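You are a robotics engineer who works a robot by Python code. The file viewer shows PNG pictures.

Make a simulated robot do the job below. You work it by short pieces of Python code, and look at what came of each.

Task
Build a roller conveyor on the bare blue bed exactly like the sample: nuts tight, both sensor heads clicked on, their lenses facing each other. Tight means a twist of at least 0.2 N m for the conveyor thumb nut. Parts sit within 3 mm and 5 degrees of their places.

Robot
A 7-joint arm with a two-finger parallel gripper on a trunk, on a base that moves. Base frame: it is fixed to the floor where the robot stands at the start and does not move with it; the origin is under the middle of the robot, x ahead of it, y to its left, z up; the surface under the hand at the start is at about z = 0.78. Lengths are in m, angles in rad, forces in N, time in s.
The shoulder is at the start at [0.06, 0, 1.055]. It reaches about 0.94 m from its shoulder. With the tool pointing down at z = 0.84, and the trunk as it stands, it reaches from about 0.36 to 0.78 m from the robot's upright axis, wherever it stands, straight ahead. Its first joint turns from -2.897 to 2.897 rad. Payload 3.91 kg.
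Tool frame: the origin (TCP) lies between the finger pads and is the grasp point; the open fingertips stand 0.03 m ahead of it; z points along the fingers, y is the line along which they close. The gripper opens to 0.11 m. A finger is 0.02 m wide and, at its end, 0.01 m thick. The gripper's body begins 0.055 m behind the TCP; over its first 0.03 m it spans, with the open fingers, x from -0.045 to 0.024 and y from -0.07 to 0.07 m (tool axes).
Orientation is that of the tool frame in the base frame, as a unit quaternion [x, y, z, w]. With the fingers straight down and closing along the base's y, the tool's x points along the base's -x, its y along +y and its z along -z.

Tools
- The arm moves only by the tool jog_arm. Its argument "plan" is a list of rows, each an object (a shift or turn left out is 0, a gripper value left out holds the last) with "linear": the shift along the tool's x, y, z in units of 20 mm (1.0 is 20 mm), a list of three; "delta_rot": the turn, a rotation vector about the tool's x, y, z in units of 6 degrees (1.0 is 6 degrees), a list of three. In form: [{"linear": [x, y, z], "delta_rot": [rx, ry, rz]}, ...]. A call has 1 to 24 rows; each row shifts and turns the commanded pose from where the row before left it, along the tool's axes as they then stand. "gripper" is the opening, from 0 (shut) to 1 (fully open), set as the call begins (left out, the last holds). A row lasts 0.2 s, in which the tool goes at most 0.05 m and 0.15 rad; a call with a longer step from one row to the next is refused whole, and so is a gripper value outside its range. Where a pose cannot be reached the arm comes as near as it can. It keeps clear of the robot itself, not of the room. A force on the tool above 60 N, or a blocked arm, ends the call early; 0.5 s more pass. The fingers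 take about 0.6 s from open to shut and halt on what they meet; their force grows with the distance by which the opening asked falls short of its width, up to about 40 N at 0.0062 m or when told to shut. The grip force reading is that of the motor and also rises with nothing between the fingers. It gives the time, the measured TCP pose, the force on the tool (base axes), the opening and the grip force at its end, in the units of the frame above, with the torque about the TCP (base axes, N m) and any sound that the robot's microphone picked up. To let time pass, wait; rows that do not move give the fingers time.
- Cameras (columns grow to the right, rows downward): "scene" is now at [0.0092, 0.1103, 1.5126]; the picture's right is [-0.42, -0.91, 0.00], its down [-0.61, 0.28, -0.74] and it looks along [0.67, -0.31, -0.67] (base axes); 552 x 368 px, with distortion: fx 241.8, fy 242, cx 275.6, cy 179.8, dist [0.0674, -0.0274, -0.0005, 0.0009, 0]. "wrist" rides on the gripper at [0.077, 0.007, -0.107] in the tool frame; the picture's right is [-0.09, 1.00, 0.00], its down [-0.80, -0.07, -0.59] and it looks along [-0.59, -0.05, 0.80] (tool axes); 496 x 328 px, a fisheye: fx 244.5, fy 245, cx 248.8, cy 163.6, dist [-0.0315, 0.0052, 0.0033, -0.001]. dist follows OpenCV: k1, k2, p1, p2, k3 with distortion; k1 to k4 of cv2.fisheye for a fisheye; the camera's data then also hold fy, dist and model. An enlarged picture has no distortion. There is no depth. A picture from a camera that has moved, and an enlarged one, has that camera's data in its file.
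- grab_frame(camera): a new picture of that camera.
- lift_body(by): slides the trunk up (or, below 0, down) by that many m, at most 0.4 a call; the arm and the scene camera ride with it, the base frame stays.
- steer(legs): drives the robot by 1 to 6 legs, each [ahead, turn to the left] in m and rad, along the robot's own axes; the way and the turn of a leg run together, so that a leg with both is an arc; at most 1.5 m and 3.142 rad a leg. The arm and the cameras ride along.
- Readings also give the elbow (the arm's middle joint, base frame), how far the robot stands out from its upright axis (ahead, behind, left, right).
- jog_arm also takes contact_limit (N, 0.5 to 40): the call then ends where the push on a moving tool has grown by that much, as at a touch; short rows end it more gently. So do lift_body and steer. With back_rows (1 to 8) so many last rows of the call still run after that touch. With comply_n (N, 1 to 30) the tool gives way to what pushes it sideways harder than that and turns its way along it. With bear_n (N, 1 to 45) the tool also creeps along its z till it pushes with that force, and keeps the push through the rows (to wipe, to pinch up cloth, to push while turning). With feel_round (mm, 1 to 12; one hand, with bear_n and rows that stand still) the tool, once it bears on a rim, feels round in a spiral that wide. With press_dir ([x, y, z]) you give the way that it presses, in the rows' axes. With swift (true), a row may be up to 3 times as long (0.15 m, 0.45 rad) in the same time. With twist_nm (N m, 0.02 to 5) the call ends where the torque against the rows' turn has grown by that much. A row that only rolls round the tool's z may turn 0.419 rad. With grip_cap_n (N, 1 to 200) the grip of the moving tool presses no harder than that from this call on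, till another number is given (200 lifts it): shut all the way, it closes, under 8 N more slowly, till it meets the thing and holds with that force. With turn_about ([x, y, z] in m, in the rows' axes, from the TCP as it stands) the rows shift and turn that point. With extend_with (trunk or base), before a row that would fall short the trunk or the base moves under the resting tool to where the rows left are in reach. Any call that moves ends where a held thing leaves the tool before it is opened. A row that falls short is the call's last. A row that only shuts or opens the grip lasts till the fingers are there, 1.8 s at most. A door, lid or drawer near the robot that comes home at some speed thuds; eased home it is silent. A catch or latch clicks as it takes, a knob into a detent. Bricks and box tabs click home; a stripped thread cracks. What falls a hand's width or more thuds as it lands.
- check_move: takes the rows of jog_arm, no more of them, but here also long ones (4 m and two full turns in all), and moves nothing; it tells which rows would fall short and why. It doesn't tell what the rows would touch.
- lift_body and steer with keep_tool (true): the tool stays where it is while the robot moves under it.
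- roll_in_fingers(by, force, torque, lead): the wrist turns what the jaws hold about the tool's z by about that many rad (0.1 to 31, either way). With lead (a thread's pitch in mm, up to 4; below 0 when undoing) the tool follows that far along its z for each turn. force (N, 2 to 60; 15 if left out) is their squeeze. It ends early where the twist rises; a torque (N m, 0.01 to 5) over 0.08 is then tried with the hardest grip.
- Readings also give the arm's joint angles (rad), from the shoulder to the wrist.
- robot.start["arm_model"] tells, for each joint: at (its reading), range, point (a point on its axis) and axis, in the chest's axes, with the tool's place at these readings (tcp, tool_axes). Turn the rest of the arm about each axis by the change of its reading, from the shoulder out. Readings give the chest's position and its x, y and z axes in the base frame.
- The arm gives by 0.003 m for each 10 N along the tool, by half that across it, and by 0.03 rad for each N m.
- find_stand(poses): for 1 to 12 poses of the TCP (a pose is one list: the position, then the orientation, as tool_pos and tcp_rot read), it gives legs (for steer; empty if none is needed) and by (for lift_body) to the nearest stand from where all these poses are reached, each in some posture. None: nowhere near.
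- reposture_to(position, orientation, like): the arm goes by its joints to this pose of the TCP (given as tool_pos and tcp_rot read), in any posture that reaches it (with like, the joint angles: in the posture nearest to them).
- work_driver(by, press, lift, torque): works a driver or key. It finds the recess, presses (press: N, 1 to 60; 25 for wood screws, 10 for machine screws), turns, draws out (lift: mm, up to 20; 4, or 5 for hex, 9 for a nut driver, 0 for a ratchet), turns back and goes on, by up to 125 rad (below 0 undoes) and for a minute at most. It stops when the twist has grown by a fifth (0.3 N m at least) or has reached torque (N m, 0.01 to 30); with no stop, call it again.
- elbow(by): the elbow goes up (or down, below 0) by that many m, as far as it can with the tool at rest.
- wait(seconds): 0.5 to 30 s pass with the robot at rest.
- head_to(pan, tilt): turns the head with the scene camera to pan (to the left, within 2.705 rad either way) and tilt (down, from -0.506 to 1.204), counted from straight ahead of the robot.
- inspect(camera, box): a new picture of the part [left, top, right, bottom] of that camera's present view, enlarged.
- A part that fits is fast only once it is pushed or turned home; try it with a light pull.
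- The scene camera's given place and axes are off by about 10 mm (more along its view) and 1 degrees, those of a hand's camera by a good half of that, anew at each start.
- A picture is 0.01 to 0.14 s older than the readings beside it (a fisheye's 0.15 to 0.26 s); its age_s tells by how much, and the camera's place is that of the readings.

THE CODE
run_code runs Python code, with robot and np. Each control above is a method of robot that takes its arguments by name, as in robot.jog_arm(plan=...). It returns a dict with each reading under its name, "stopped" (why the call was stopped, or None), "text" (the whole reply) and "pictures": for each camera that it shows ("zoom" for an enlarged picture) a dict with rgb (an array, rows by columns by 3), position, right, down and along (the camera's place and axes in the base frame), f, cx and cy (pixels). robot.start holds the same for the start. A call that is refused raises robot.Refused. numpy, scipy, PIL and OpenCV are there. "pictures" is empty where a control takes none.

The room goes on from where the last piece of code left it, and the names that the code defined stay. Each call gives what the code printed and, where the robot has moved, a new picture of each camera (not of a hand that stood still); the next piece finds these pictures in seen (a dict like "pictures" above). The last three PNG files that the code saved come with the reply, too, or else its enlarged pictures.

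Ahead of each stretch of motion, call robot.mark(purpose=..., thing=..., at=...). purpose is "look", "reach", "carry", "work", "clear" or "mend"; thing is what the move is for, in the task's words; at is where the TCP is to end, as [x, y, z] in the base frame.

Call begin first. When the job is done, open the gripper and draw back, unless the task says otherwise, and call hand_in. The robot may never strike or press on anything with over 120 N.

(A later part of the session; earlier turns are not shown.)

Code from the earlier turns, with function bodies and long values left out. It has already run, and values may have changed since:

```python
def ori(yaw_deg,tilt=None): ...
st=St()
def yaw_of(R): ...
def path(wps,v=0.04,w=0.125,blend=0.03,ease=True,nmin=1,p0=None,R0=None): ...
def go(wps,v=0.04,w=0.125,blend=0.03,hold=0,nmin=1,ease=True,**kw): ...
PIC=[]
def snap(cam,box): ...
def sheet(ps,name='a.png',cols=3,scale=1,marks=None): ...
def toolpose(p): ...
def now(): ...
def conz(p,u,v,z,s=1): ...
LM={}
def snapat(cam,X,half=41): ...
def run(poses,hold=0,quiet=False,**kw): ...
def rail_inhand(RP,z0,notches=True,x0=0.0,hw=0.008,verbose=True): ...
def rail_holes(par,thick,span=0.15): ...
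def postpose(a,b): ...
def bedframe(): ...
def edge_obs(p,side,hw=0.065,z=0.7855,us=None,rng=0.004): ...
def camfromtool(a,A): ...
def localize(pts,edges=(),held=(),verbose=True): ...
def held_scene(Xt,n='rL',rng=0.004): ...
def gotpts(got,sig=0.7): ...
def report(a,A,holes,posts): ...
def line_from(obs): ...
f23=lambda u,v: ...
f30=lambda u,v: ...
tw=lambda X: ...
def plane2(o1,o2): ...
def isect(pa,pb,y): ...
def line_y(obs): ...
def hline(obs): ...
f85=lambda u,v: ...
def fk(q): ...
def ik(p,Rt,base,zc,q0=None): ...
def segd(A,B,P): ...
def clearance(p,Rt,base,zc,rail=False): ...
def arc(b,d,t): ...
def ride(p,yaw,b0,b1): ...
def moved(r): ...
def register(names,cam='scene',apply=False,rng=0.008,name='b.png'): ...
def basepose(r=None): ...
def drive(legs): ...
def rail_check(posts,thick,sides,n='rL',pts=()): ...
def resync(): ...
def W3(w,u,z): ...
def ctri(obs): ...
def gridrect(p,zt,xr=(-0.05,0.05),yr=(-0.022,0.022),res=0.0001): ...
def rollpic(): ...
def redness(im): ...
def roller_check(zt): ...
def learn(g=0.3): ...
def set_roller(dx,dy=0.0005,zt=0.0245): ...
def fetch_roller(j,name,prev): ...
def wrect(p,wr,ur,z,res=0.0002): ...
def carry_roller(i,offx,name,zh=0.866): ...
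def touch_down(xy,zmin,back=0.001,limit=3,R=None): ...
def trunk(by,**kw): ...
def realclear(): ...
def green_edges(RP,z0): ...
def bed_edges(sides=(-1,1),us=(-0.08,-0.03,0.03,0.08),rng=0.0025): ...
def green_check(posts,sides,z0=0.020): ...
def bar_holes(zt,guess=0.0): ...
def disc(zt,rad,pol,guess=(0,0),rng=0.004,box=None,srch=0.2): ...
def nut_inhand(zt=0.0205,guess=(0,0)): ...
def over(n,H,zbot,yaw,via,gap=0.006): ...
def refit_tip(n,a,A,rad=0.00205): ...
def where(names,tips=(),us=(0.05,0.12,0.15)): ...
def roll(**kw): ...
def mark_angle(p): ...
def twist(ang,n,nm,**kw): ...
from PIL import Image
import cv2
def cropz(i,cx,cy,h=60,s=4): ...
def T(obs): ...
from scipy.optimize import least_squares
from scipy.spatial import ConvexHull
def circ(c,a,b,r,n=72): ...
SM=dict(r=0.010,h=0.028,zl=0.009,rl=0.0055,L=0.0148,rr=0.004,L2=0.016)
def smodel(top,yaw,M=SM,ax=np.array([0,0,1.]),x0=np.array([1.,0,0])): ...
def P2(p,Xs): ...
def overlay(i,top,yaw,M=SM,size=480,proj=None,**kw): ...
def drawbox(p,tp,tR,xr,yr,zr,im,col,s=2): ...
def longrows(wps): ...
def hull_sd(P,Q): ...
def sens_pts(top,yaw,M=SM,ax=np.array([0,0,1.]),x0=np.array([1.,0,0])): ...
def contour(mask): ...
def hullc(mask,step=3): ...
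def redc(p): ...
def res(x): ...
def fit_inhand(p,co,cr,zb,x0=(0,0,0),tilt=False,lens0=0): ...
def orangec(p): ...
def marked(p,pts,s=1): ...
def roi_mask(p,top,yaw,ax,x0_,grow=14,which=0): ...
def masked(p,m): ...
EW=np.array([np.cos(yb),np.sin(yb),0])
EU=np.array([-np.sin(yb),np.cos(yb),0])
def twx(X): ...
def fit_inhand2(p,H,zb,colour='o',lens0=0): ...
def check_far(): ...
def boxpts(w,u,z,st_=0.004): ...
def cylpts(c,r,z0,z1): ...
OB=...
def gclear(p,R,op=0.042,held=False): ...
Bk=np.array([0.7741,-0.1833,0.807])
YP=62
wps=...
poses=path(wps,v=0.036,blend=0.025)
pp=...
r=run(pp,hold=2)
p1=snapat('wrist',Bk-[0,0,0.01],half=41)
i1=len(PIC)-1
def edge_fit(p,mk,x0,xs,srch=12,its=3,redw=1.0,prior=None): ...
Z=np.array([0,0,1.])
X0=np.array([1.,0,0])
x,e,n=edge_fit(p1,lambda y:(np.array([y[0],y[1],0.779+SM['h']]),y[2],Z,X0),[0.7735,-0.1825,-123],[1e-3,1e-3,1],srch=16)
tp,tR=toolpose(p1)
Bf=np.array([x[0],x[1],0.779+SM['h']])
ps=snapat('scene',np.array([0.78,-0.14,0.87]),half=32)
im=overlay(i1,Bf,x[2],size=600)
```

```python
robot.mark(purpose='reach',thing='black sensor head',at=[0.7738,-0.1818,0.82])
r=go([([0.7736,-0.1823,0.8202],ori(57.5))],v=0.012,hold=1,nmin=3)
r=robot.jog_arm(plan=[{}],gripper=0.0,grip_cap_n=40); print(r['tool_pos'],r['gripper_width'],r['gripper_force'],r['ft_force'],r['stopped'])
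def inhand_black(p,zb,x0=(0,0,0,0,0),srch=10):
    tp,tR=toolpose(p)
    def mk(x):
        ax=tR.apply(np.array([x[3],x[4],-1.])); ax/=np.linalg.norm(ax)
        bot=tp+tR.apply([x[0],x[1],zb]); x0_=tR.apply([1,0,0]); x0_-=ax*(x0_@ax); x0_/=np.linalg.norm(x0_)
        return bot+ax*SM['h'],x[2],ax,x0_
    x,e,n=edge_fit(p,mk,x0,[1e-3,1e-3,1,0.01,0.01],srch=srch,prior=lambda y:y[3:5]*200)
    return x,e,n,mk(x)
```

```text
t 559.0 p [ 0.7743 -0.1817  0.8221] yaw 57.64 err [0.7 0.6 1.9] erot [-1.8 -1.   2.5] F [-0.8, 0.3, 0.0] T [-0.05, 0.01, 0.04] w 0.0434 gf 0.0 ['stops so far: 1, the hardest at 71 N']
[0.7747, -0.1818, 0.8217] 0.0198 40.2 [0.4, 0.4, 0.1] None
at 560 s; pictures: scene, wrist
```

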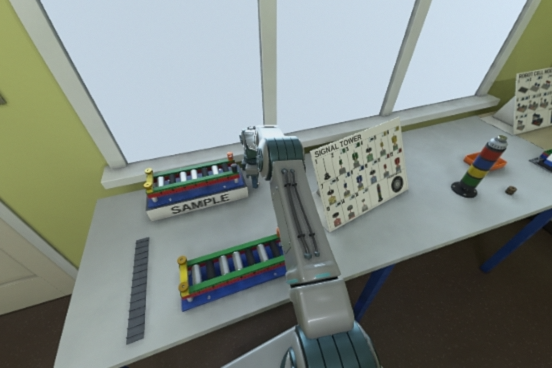

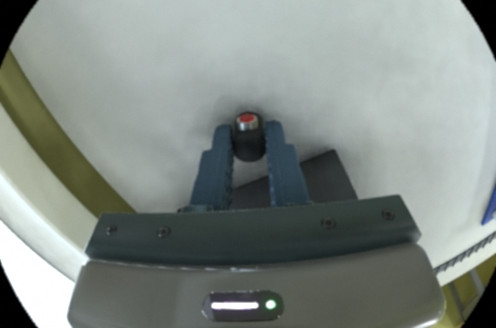

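```python
tp,tR=now(); p=snapat('wrist',tp+tR.apply([0,0,0.022]),half=41); i=len(PIC)-1
ZB=tp[2]-0.779; print('ZB',ZB)
x,e,n,(top,yw,ax,x0_)=inhand_black(p,ZB,srch=16); print(np.round(x,4),e,n)
Image.fromarray(overlay(i,top,yw,size=700,ax=ax,x0=x0_)).save('a.png')
H=np.array([x[0],x[1],ZB]); LO=x[2]
YN=169.75-LO; Rn=ori(YN); tgt=LM['RN']+[0,0,0.006]-Rn.apply(H); print(YN,tgt)
wps=[([0.771,-0.186,0.865],ori(58)),([0.70,-0.165,0.925],ori(70)),([0.60,-0.125,0.94],ori(105)),([0.46,-0.112,0.935],ori(152)),(tgt+[0.006,0,0.022],ori(YN-1)),(tgt,Rn)]
poses=path(wps,v=0.032,w=0.13,blend=0.03)
for p_,R_ in poses:
    c=gclear(p_,R_,op=0.021,held=True); k=min(c,key=c.get); print(np.round(p_,3),round(yaw_of(R_),1),k,round(c[k]*1e3),'card',round(c['card']*1e3))
print(robot.check_move(plan=longrows(poses+[(tgt-[0,0,0.016],Rn)]))['text'])
```

```text
ZB 0.04290227342078334
[ 0.001   0.0001 -0.1492 -0.002  -0.0022] 0.49526047783194116 56
169.89915431126437 [ 0.393  -0.1136  0.8997]
[ 0.773 -0.184  0.837] 57.7 railN 8 card 130
[ 0.766 -0.184  0.866] 58.5 sN 19 card 112
[ 0.744 -0.178  0.887] 62.5 sN 30 card 93
[ 0.721 -0.171  0.907] 66.4 stand 41 card 78
[ 0.697 -0.163  0.922] 70.6 stand 54 card 67
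[ 0.678 -0.156  0.928] 77.8 sN 60 card 62
[ 0.657 -0.148  0.931] 84.9 card 59 card 59
[ 0.637 -0.14   0.934] 92.1 card 59 card 59
[ 0.616 -0.132  0.937] 99.2 card 62 card 62
[ 0.595 -0.126  0.939] 106.4 card 65 card 65
[ 0.575 -0.123  0.939] 113.5 orange 69 card 69
[ 0.553 -0.121  0.938] 120.7 orange 52 card 73
[ 0.532 -0.119  0.938] 127.8 orange 41 card 80
[ 0.511 -0.117  0.937] 135.0 orange 29 card 89
[ 0.489 -0.115  0.936] 142.1 orange 24 card 100
[ 0.468 -0.113  0.935] 149.3 orange 23 card 112
[ 0.444 -0.113  0.931] 156.4 orange 20 card 125
[ 0.418 -0.113  0.926] 163.6 orange 33 card 140
[ 0.397 -0.114  0.913] 169.3 orange 50 card 151
[ 0.393 -0.114  0.9  ] 169.9 orange 54 card 151
every row is in reach
at 560 s; pictures: scene, wrist, a.png
```

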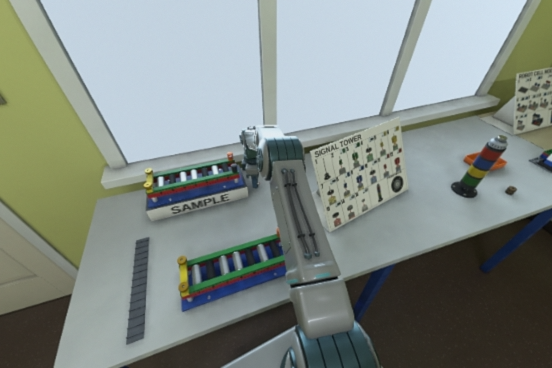

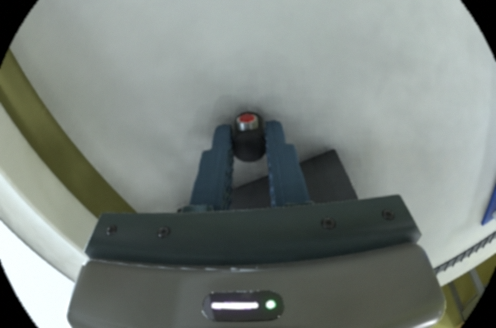

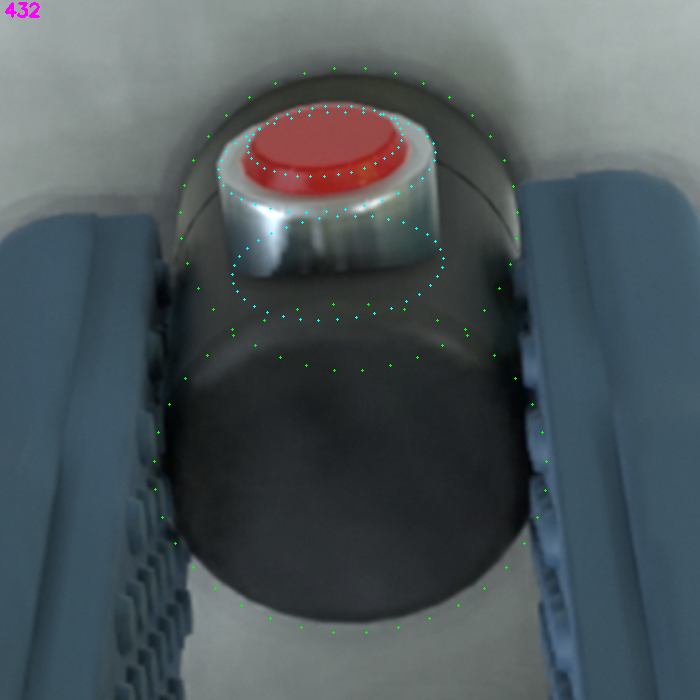

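```python
robot.mark(purpose='carry',thing='black sensor head',at=[float(tgt[0]),float(tgt[1]),0.883])
r=run(poses,hold=2)
print(r['text'][:800])
```

```text
t 564.4 p [ 0.392  -0.1131  0.9012] yaw 169.90 err [-1.   0.5  1.5] erot [ 1.6 -4.2  0. ] F [-0.6, 0.7, 0.5] T [-0.01, 0.01, -0.03] w 0.0198 gf 40.5 ['mean force: [-0.09, 0.08, 0.01]', 'stops so far: 1, the hardest at 71 N']
time_s: 564.4
tool_pos: [0.392, -0.1131, 0.9012]
tcp_rot: [0.996, -0.088, 0.002, -0.001]
ft_force: [-0.6, 0.7, 0.5]
mean force: [-0.09, 0.08, 0.01]
torque: [-0.01, 0.01, -0.03]
gripper_width: 0.0198
gripper_force: 40.5
joint angles: [0.983, 0.302, 0.759, 2.501, -0.471, 0.461, -2.857]
elbow: [0.2048, -0.1183, 1.4034]
joints allow a turn about the tool's z of: [6.283, -0.873]
trunk travel left (down, up): [-0.494, 0.116]
robot x, y, heading: [0.0551, -0.0073, -0.076]
stands out: [0.448, 0.256, 0.258, 0.258]
chest position: [0.0524, -0.002, 1.049]
chest axes: [[0.9972, -0.0749, 0.0001], [0.0749, 0.9972, -0.0003], [0.0, 0.0003, 1.0]]
head pan, tilt: [-0.435, 0.74]
stops so far: 1, the hardest at 71 N
at 564 s; pictures: scene, wrist
```

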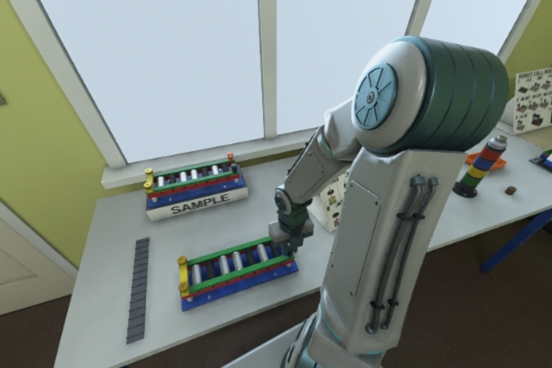

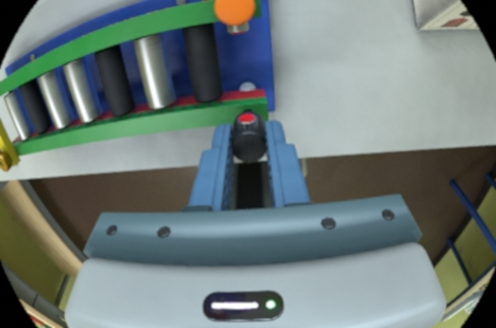

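```python
tp,tR=now()
pa=snapat('wrist',tp+tR.apply([0,0,0.022]),half=41); ia=len(PIC)-1
pb=snap('wrist',[200,0,282,82]); ib=len(PIC)-1
pc=snap('wrist',[200,60,290,150])
pd_=snapat('scene',LM['RN'],half=20)
ims=[marked(q,[LM['RN'],LM['RF']+[0,0,0.0186],tp+tR.apply(H)]) for q in(pa,pb,pc,pd_)]
ims=[cv2.copyMakeBorder(m,0,500-m.shape[0],0,556-m.shape[1],cv2.BORDER_CONSTANT) for m in ims]
Image.fromarray(np.vstack([np.hstack(ims[:2]),np.hstack(ims[2:])])).resize((1668,1500),Image.BICUBIC).save('a.png')
x,e,n,(top,yw,ax,x0_)=inhand_black(pa,ZB,x0=(H[0],H[1],LO,0,0),srch=6); print(np.round(x,4),e,n)
print('bottom',twx(tp+tR.apply(H)),'RN',twx(LM['RN']))
```

```text
[ 0.0025  0.0004  1.0626 -0.0494 -0.0018] 0.6099338150514768 53
bottom [407.6235 -41.6689 857.543 ] RN [408.0236 -41.6274 850.791 ]
at 564 s; pictures: a.png
```

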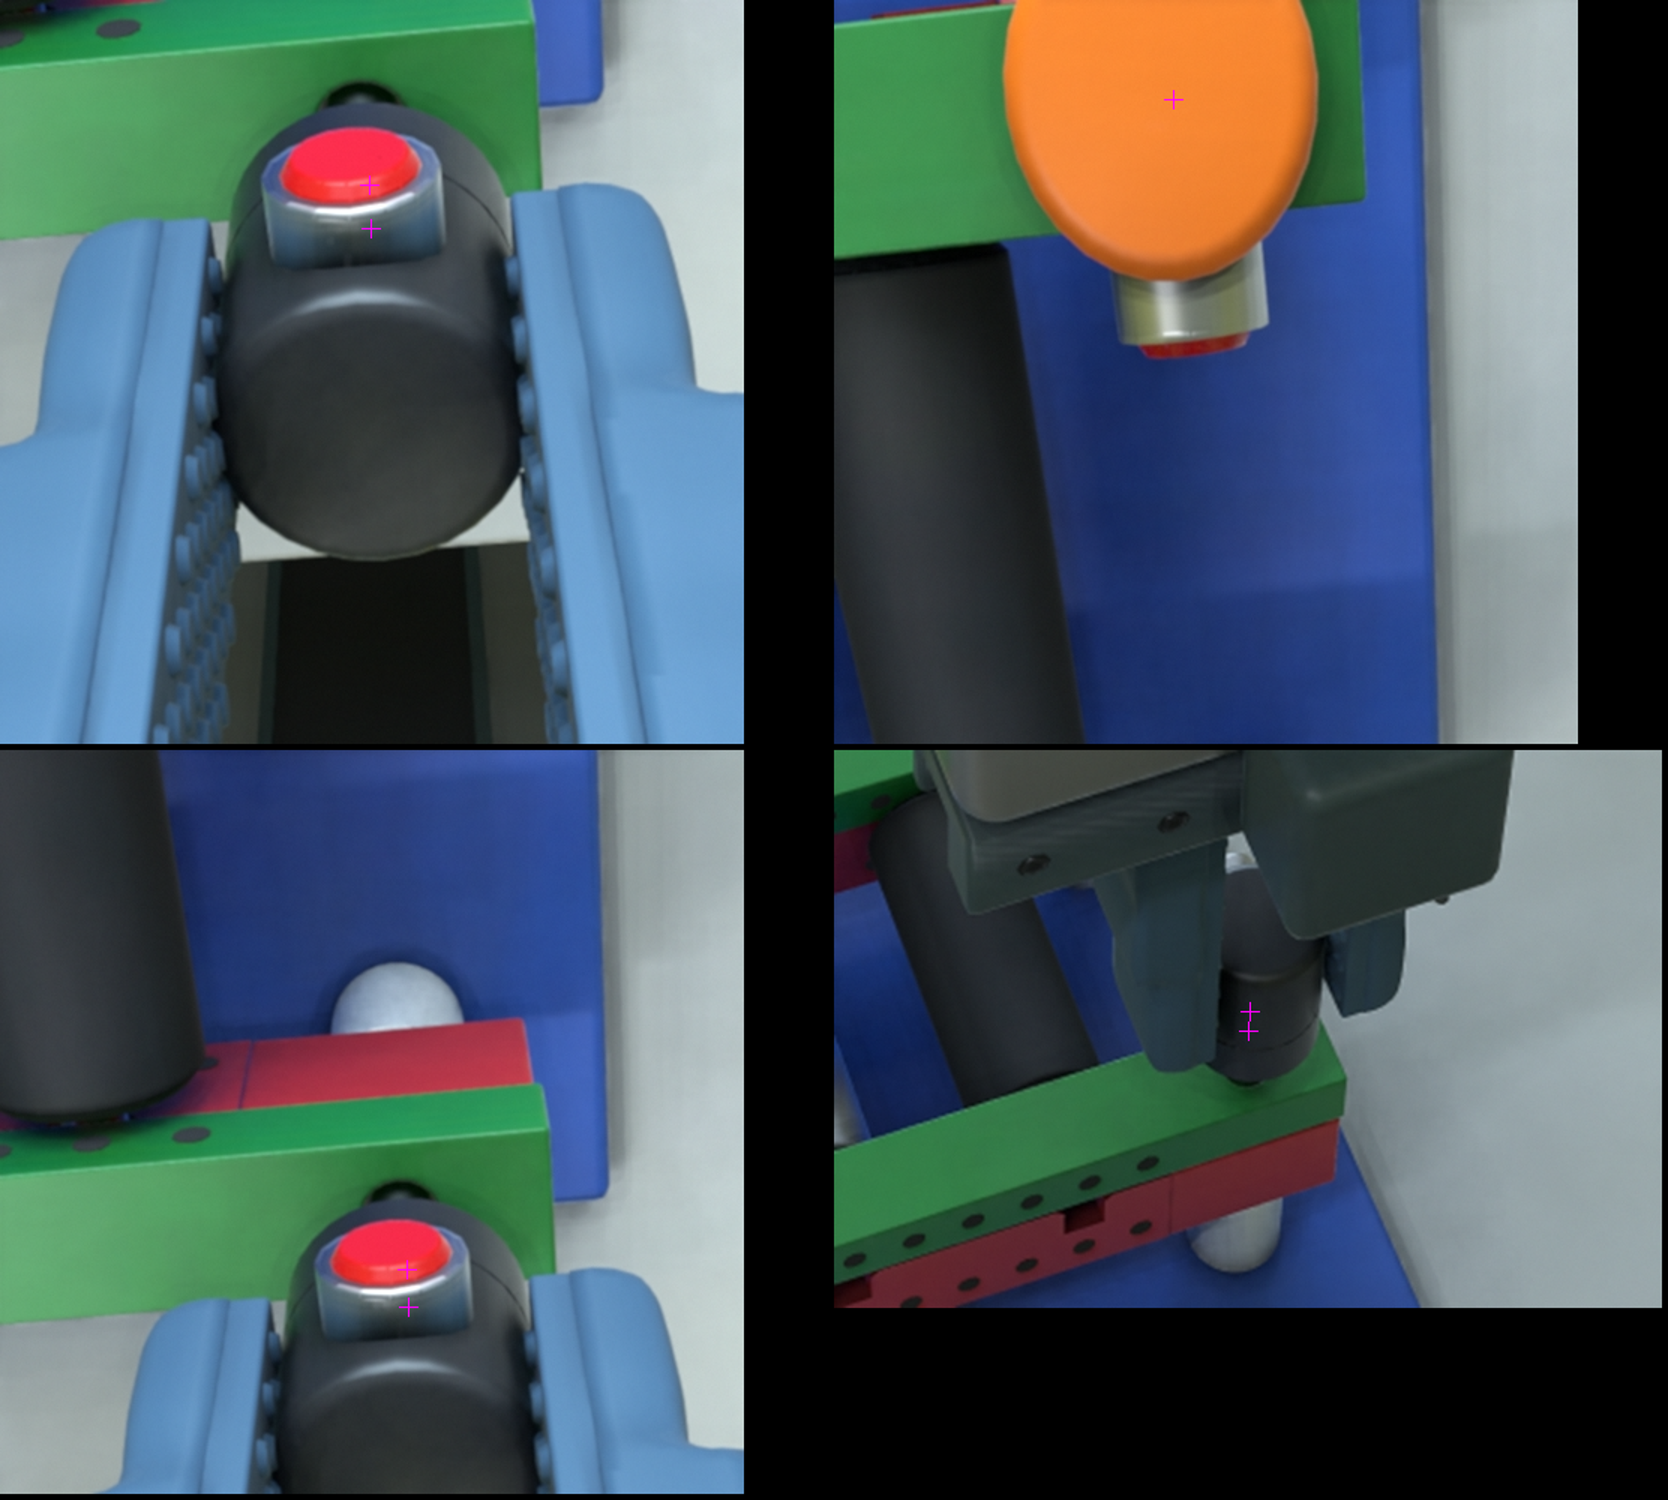

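```python
for nm,q,u,v in [('inner top edge L',pa,2,68),('inner corner',pa,535,21),('outer edge',pa,2,239),('end',pa,542,180),('hole front',pa,360,82),('hole left',pa,319,108),('hole right',pa,405,104)]:
    print(nm,np.round(twx(conz(q,u/1.5,v/1.5,0.840)),2))
for nm,u,v in [('far rail outer',836-834,28),('far inner',836-834,258),('far corner',1365-834,199)]:
    print(nm,np.round(twx(conz(pb,u/1.5,v/1.5,0.840)),2))
rgb=pb['rgb'].astype(float); c=contour((rgb[...,0]-rgb[...,2]>100)&(rgb[...,1]>70)); c=c[c[:,1]>3][::3]
zt=0.840+SM['h']-0.0012
Q=np.array([twx(conz(pb,u,v,zt))[:2] for u,v in c])
s=least_squares(lambda y:np.linalg.norm(Q-y[:2],axis=1)-y[2],[488,-41,11],loss='soft_l1',f_scale=0.1); print('orange',s.x)
print('sensor bottom',twx(tp+tR.apply(H)))
print(pa['cx'],pa['cy'],PIC[432]['cx'],PIC[432]['cy'])
ax=tR.apply([0,0,-1.]); x0_=tR.apply([1.,0,0])
Image.fromarray(np.hstack([overlay(ia,tp+tR.apply(H)+ax*SM['h'],LO,size=700,ax=ax,x0=x0_),overlay(ib,s.x[0]*EW/1e3+s.x[1]*EU/1e3+[0,0,0.84+SM['h']],169.75,size=700)])).save('a.png')
```

```text
inner top edge L [416.05 -11.57 840.  ]
inner corner [416.29 -56.08 840.  ]
outer edge [400.3   -8.59 840.  ]
end [401.87 -56.11 840.  ]
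hole front [412.21 -41.25 840.  ]
hole left [410.18 -37.59 840.  ]
hole right [409.91 -44.86 840.  ]
far rail outer [495.59 -12.74 840.  ]
far inner [479.81  -8.73 840.  ]
far corner [480.04 -56.08 840.  ]
orange [488.3746 -40.5616  10.9122]
sensor bottom [407.6235 -41.6689 857.543 ]
243.5 377.5 243.5 377.5
at 564 s; pictures: a.png
```

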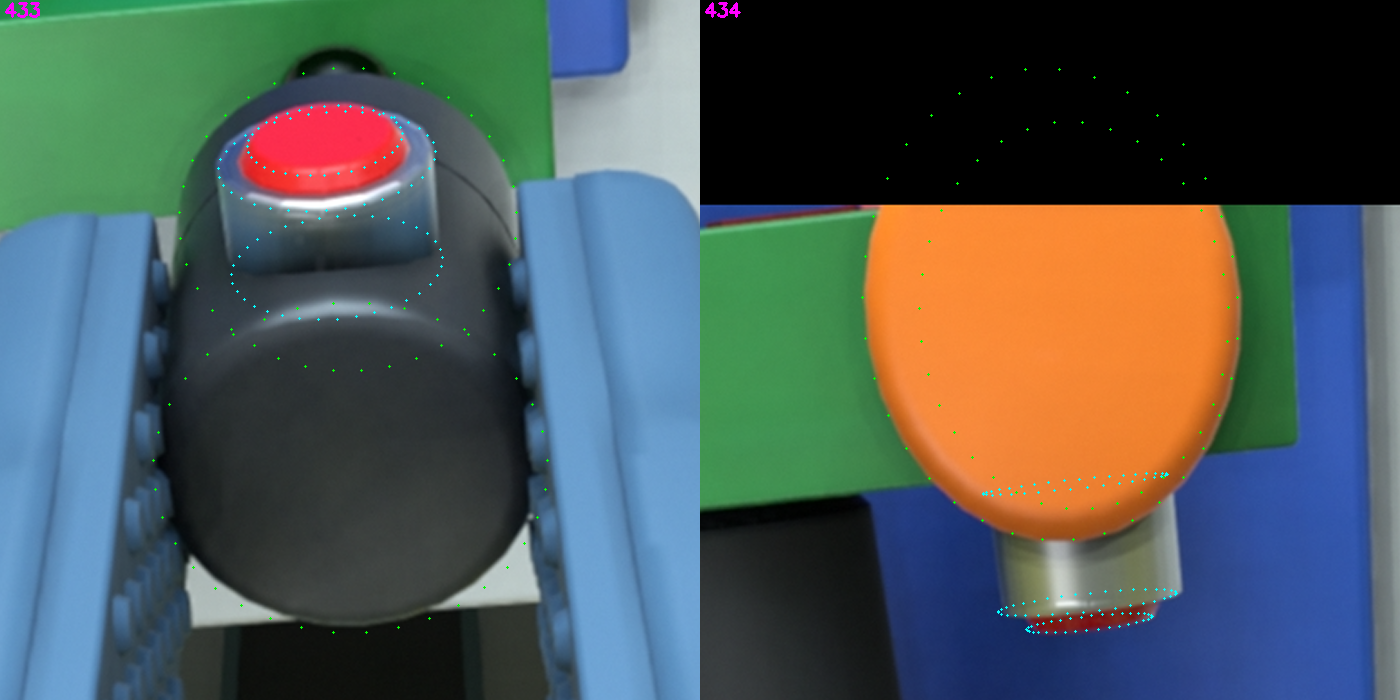

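```python
robot.mark(purpose='work',thing='black sensor head',at=[0.3925,-0.1133,0.883])
r=trunk(-0.018,contact_limit=6)
```

```text
t 566.3 p [ 0.3928 -0.1136  0.8848] yaw 169.56 err [-1.  -0.3  0.2] erot [ 1.6  0.5 -1.2] F [0.4, -0.9, 2.8] T [-0.01, -0.01, 0.02] w 0.0198 gf 40.0 ['stops so far: 1, the hardest at 71 N', 'stopped: the force on the tool changed by as much as was asked; the commanded pose is now the measured one']
[0.0532, -0.0041, 1.0345] [ 0.3949 -0.1131  0.8845]
at 566 s; pictures: scene, wrist
```

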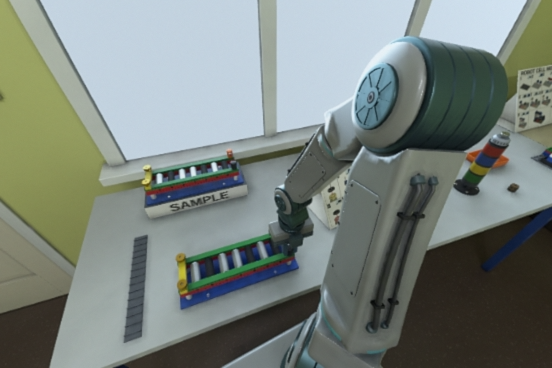

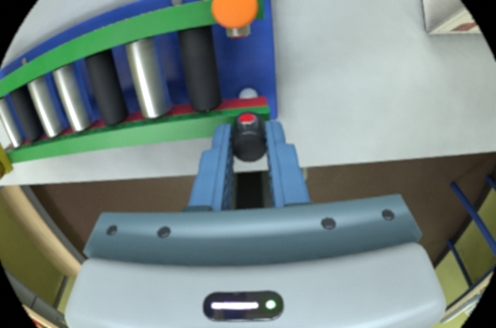

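```python
z0=st.p.copy()
r=run([(z0+[0,0,-0.0015],st.R),(z0+[0,0,-0.003],st.R),(z0+[0,0,-0.0042],st.R)],hold=2)
```

```text
t 567.4 p [ 0.3939 -0.114   0.8829] yaw 169.67 err [ 0.1 -0.7  2.5] erot [-0.8 -3.3  0.8] F [1.1, -1.6, 11.5] T [-0.02, 0.01, 0.01] w 0.0198 gf 40.0 ['mean force: [1.11, -1.27, 10.61]', 'heard: snap', 'stops so far: 1, the hardest at 71 N']
at 567 s; pictures: scene, wrist
```

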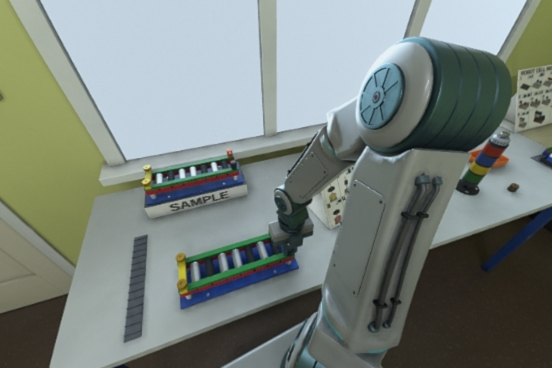

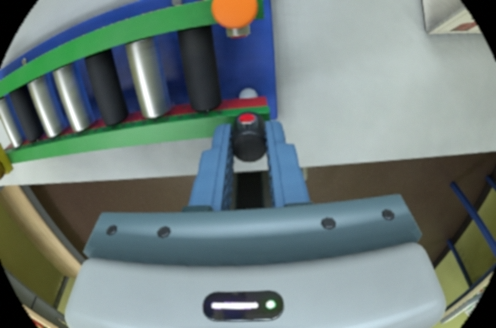

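```python
z1=st.p.copy()
r=run([(z1+[0,0,0.0025],st.R),(z1+[0,0,0.0046],st.R)],hold=3)
tp,tR=now(); pa=snapat('wrist',tp+tR.apply([0,0,0.022]),half=41); ia=len(PIC)-1
x,e,n,(top,yw,ax,x0_)=inhand_black(pa,ZB,x0=(H[0],H[1],LO,0,0),srch=6); print(np.round(x,4),e,n,'bottom',twx(top-ax*SM['h']),'lens yaw',np.degrees(np.arctan2(*(np.cos(np.radians(x[2]))*x0_+np.sin(np.radians(x[2]))*np.cross(ax,x0_))[[1,0]])))
pd_=snapat('scene',LM['RN'],half=20)
sheet([pa,pd_],'a.png',cols=2)
```

```text
t 568.5 p [ 0.394  -0.1141  0.8829] yaw 169.67 err [ 0.2 -0.8 -2.1] erot [-0.6 -1.3  0.8] F [0.4, 0.4, -4.3] T [-0.02, 0.0, 0.02] w 0.0198 gf 39.8 ['mean force: [0.21, -0.08, -3.39]', 'stops so far: 1, the hardest at 71 N']
[ 0.0024  0.0003  1.0552 -0.0467  0.0014] 0.7046254590354408 44 bottom [410.7226 -41.0961 840.8867] lens yaw -9.244111161256113
at 569 s; pictures: scene, wrist, a.png
```

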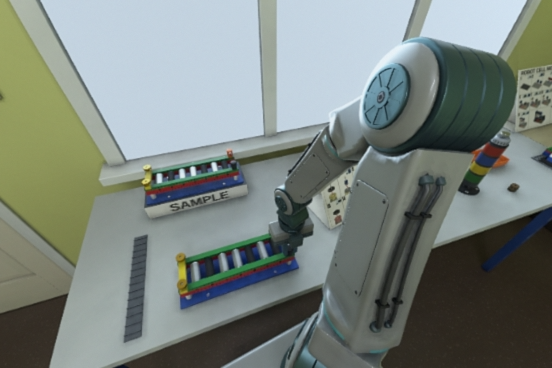

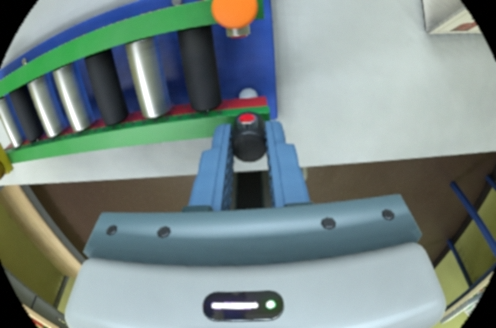

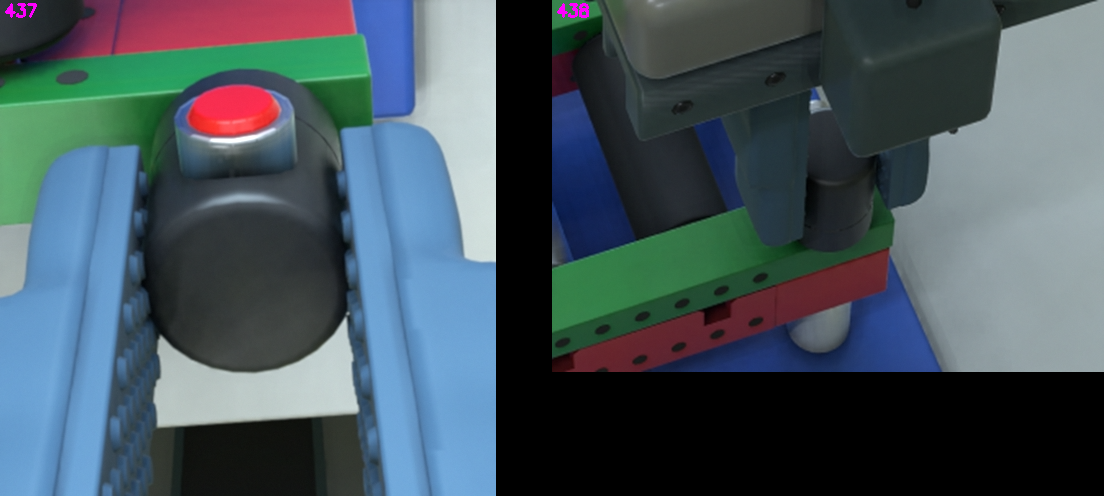

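```python
robot.mark(purpose='clear',thing='black sensor head',at=[0.41,-0.115,1.02])
pp=[(st.p+[0,0,0.010],st.R),(st.p+[0,0,0.028],st.R),(st.p+[0.002,0,0.058],ori(168)),(st.p+[0.008,0,0.092],ori(164)),(st.p+[0.014,-0.001,0.122],ori(161)),(st.p+[0.016,-0.002,0.135],ori(160))]
t=robot.check_move(plan=longrows(pp))['text']; print(t)
if 'every row' in t:
    r=robot.jog_arm(plan=[{}],gripper=0.42); print(r['gripper_width'],r['ft_force'])
    r=run(pp,hold=2)
```

```text
every row is in reach
0.046 [0.1, 0.2, 0.7]
t 570.8 p [ 0.409  -0.1131  1.0216] yaw 159.97 err [-0.8  2.2  1.6] erot [-6.9 -4.9 -0.6] F [-0.2, 0.3, 0.1] T [-0.03, -0.02, -0.01] w 0.046 gf 0.1 ['mean force: [-0.06, -0.08, 0.45]', 'stops so far: 1, the hardest at 71 N']
at 571 s; pictures: scene, wrist
```

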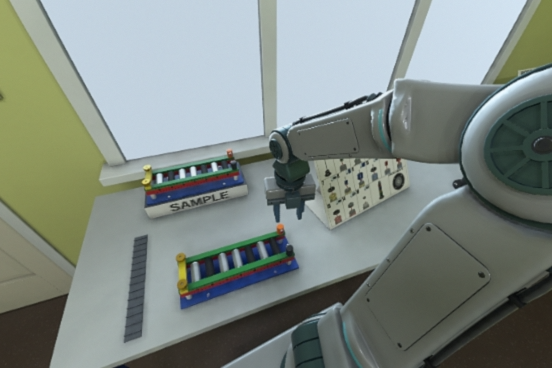

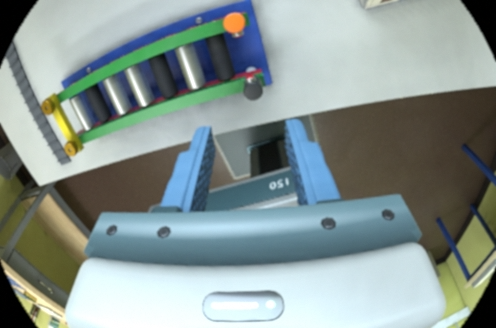

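```python
print([l for l in r['text'].split('\n') if l.startswith(('elbow','joint angles','heard','stopped'))])
a=snap('scene',[170,218,305,312]); b=snap('scene',[135,140,255,222])
c=snap('wrist',[195,5,295,105]); ic=len(PIC)-1
d=snap('scene',[255,215,310,275]); e=snap('scene',[168,245,223,312]); f=snap('scene',[295,135,420,240])
def big(p,s=1.5): return cv2.resize(p['rgb'],None,fx=s,fy=s,interpolation=cv2.INTER_CUBIC)
A,B=big(a),big(b); h=max(A.shape[0],B.shape[0])
pad=lambda m,h:cv2.copyMakeBorder(m,0,h-m.shape[0],0,0,cv2.BORDER_CONSTANT)
Image.fromarray(np.hstack([pad(A,h),pad(B,h)])).save('a.png')
sheet([c,d,e,f],'b.png',cols=2)
```

```text
['joint angles: [1.92, 0.332, 1.845, 2.302, -0.396, 0.967, -2.695]', 'elbow: [0.0998, -0.1262, 1.3956]']
at 571 s; pictures: a.png, b.png
```

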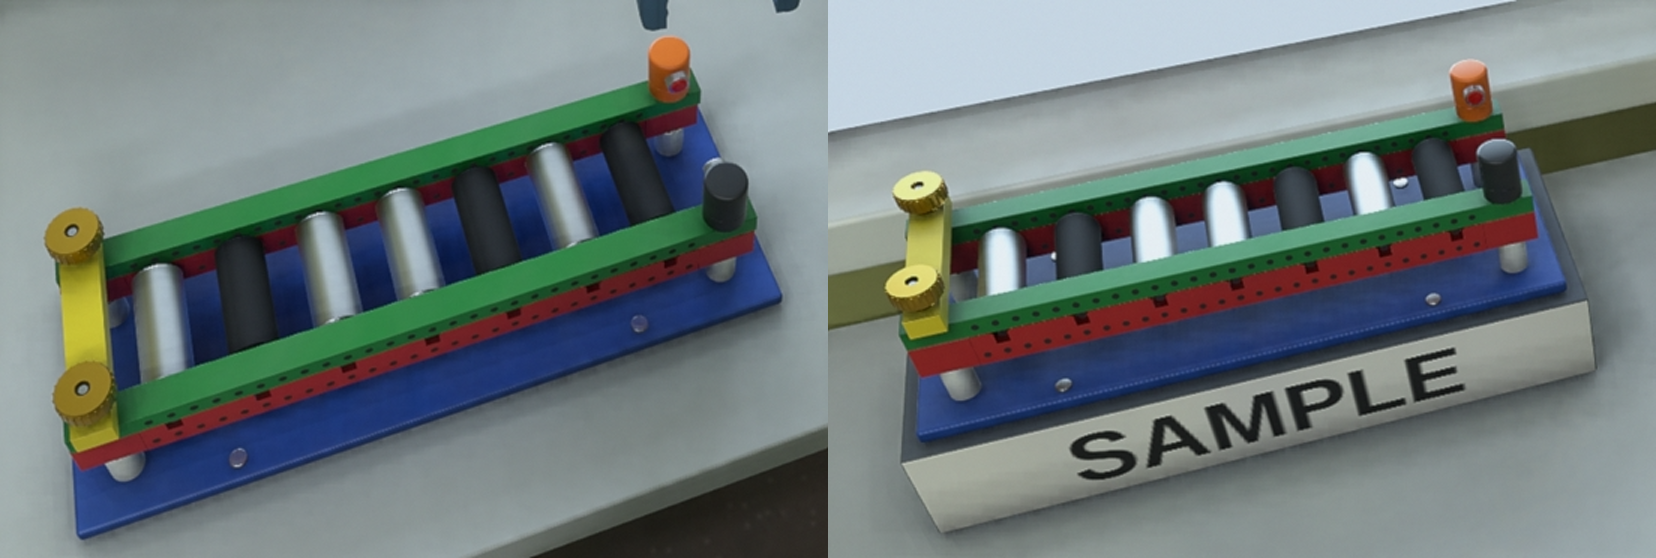

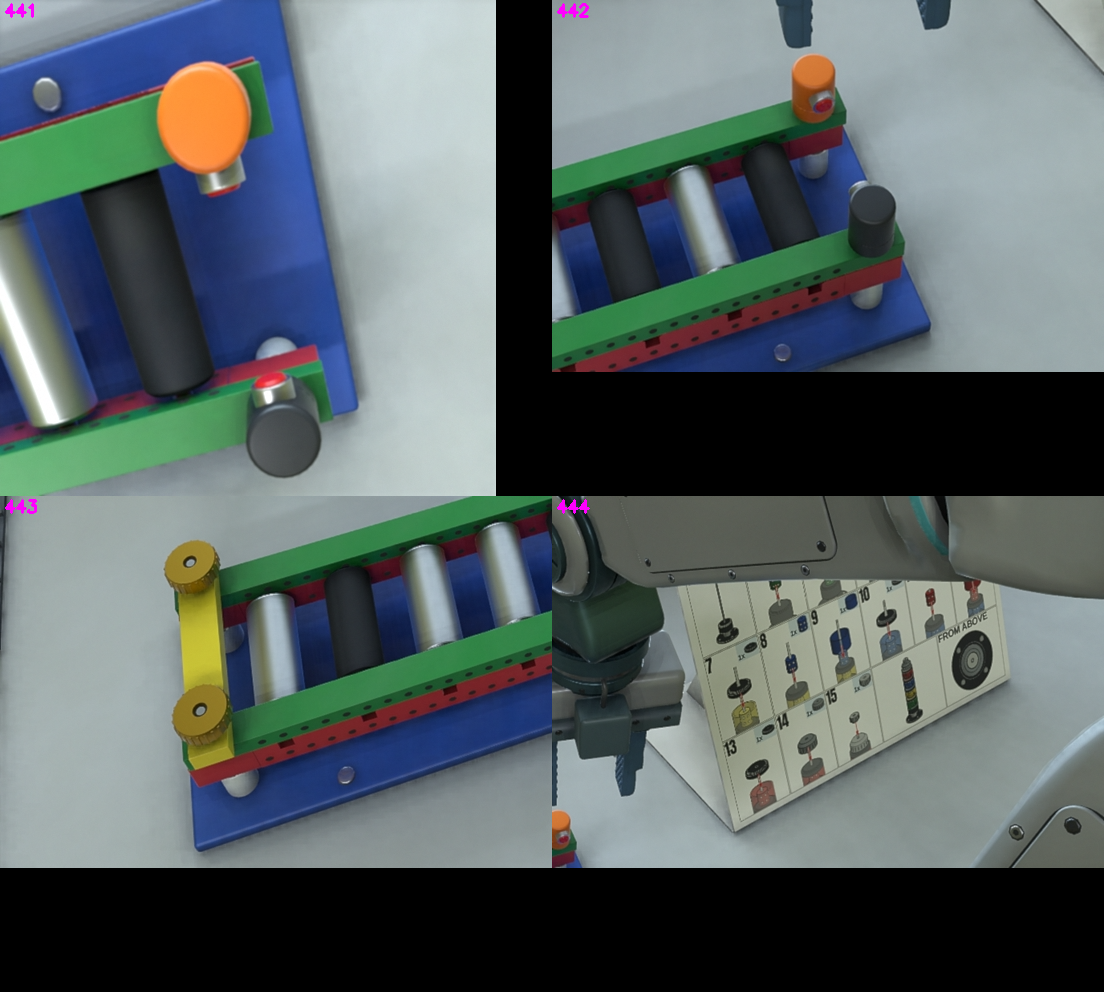

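```python
zt=0.84+SM['h']
To=conz(c,204.5,117,zt); Tb=conz(c,284,439,zt)
Lo=conz(c,223,193,zt-SM['zl']); Lb=conz(c,269.5,380,zt-SM['zl'])
ang=lambda v:np.degrees(np.arctan2(v[1],v[0]))
print('tops',twx(To),twx(Tb),'line',ang(Tb-To),'orange lens',ang(Lo-To),'black lens',ang(Lb-Tb))
print('card corner',conz(f,735-552,832-496,0.779))
ims=[overlay(ic,To,ang(Tb-To),size=500),overlay(ic,Tb,ang(To-Tb),size=500)]
Image.fromarray(np.hstack(ims)).save('a.png')
```

```text
tops [489.01   -41.4763 869.5928] [408.9471 -40.8729 869.5928] line 169.27227867426797 orange lens 167.25808588614476 black lens -8.707631977620638
card corner [ 0.4296 -0.3083  0.779 ]
at 571 s; pictures: a.png
```

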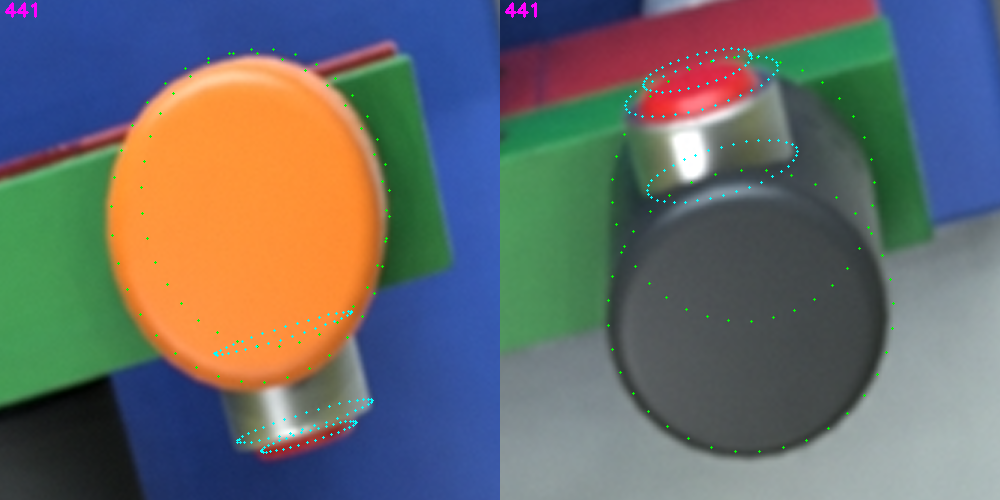

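Request:
hand_in()

```text
Handed in.
```

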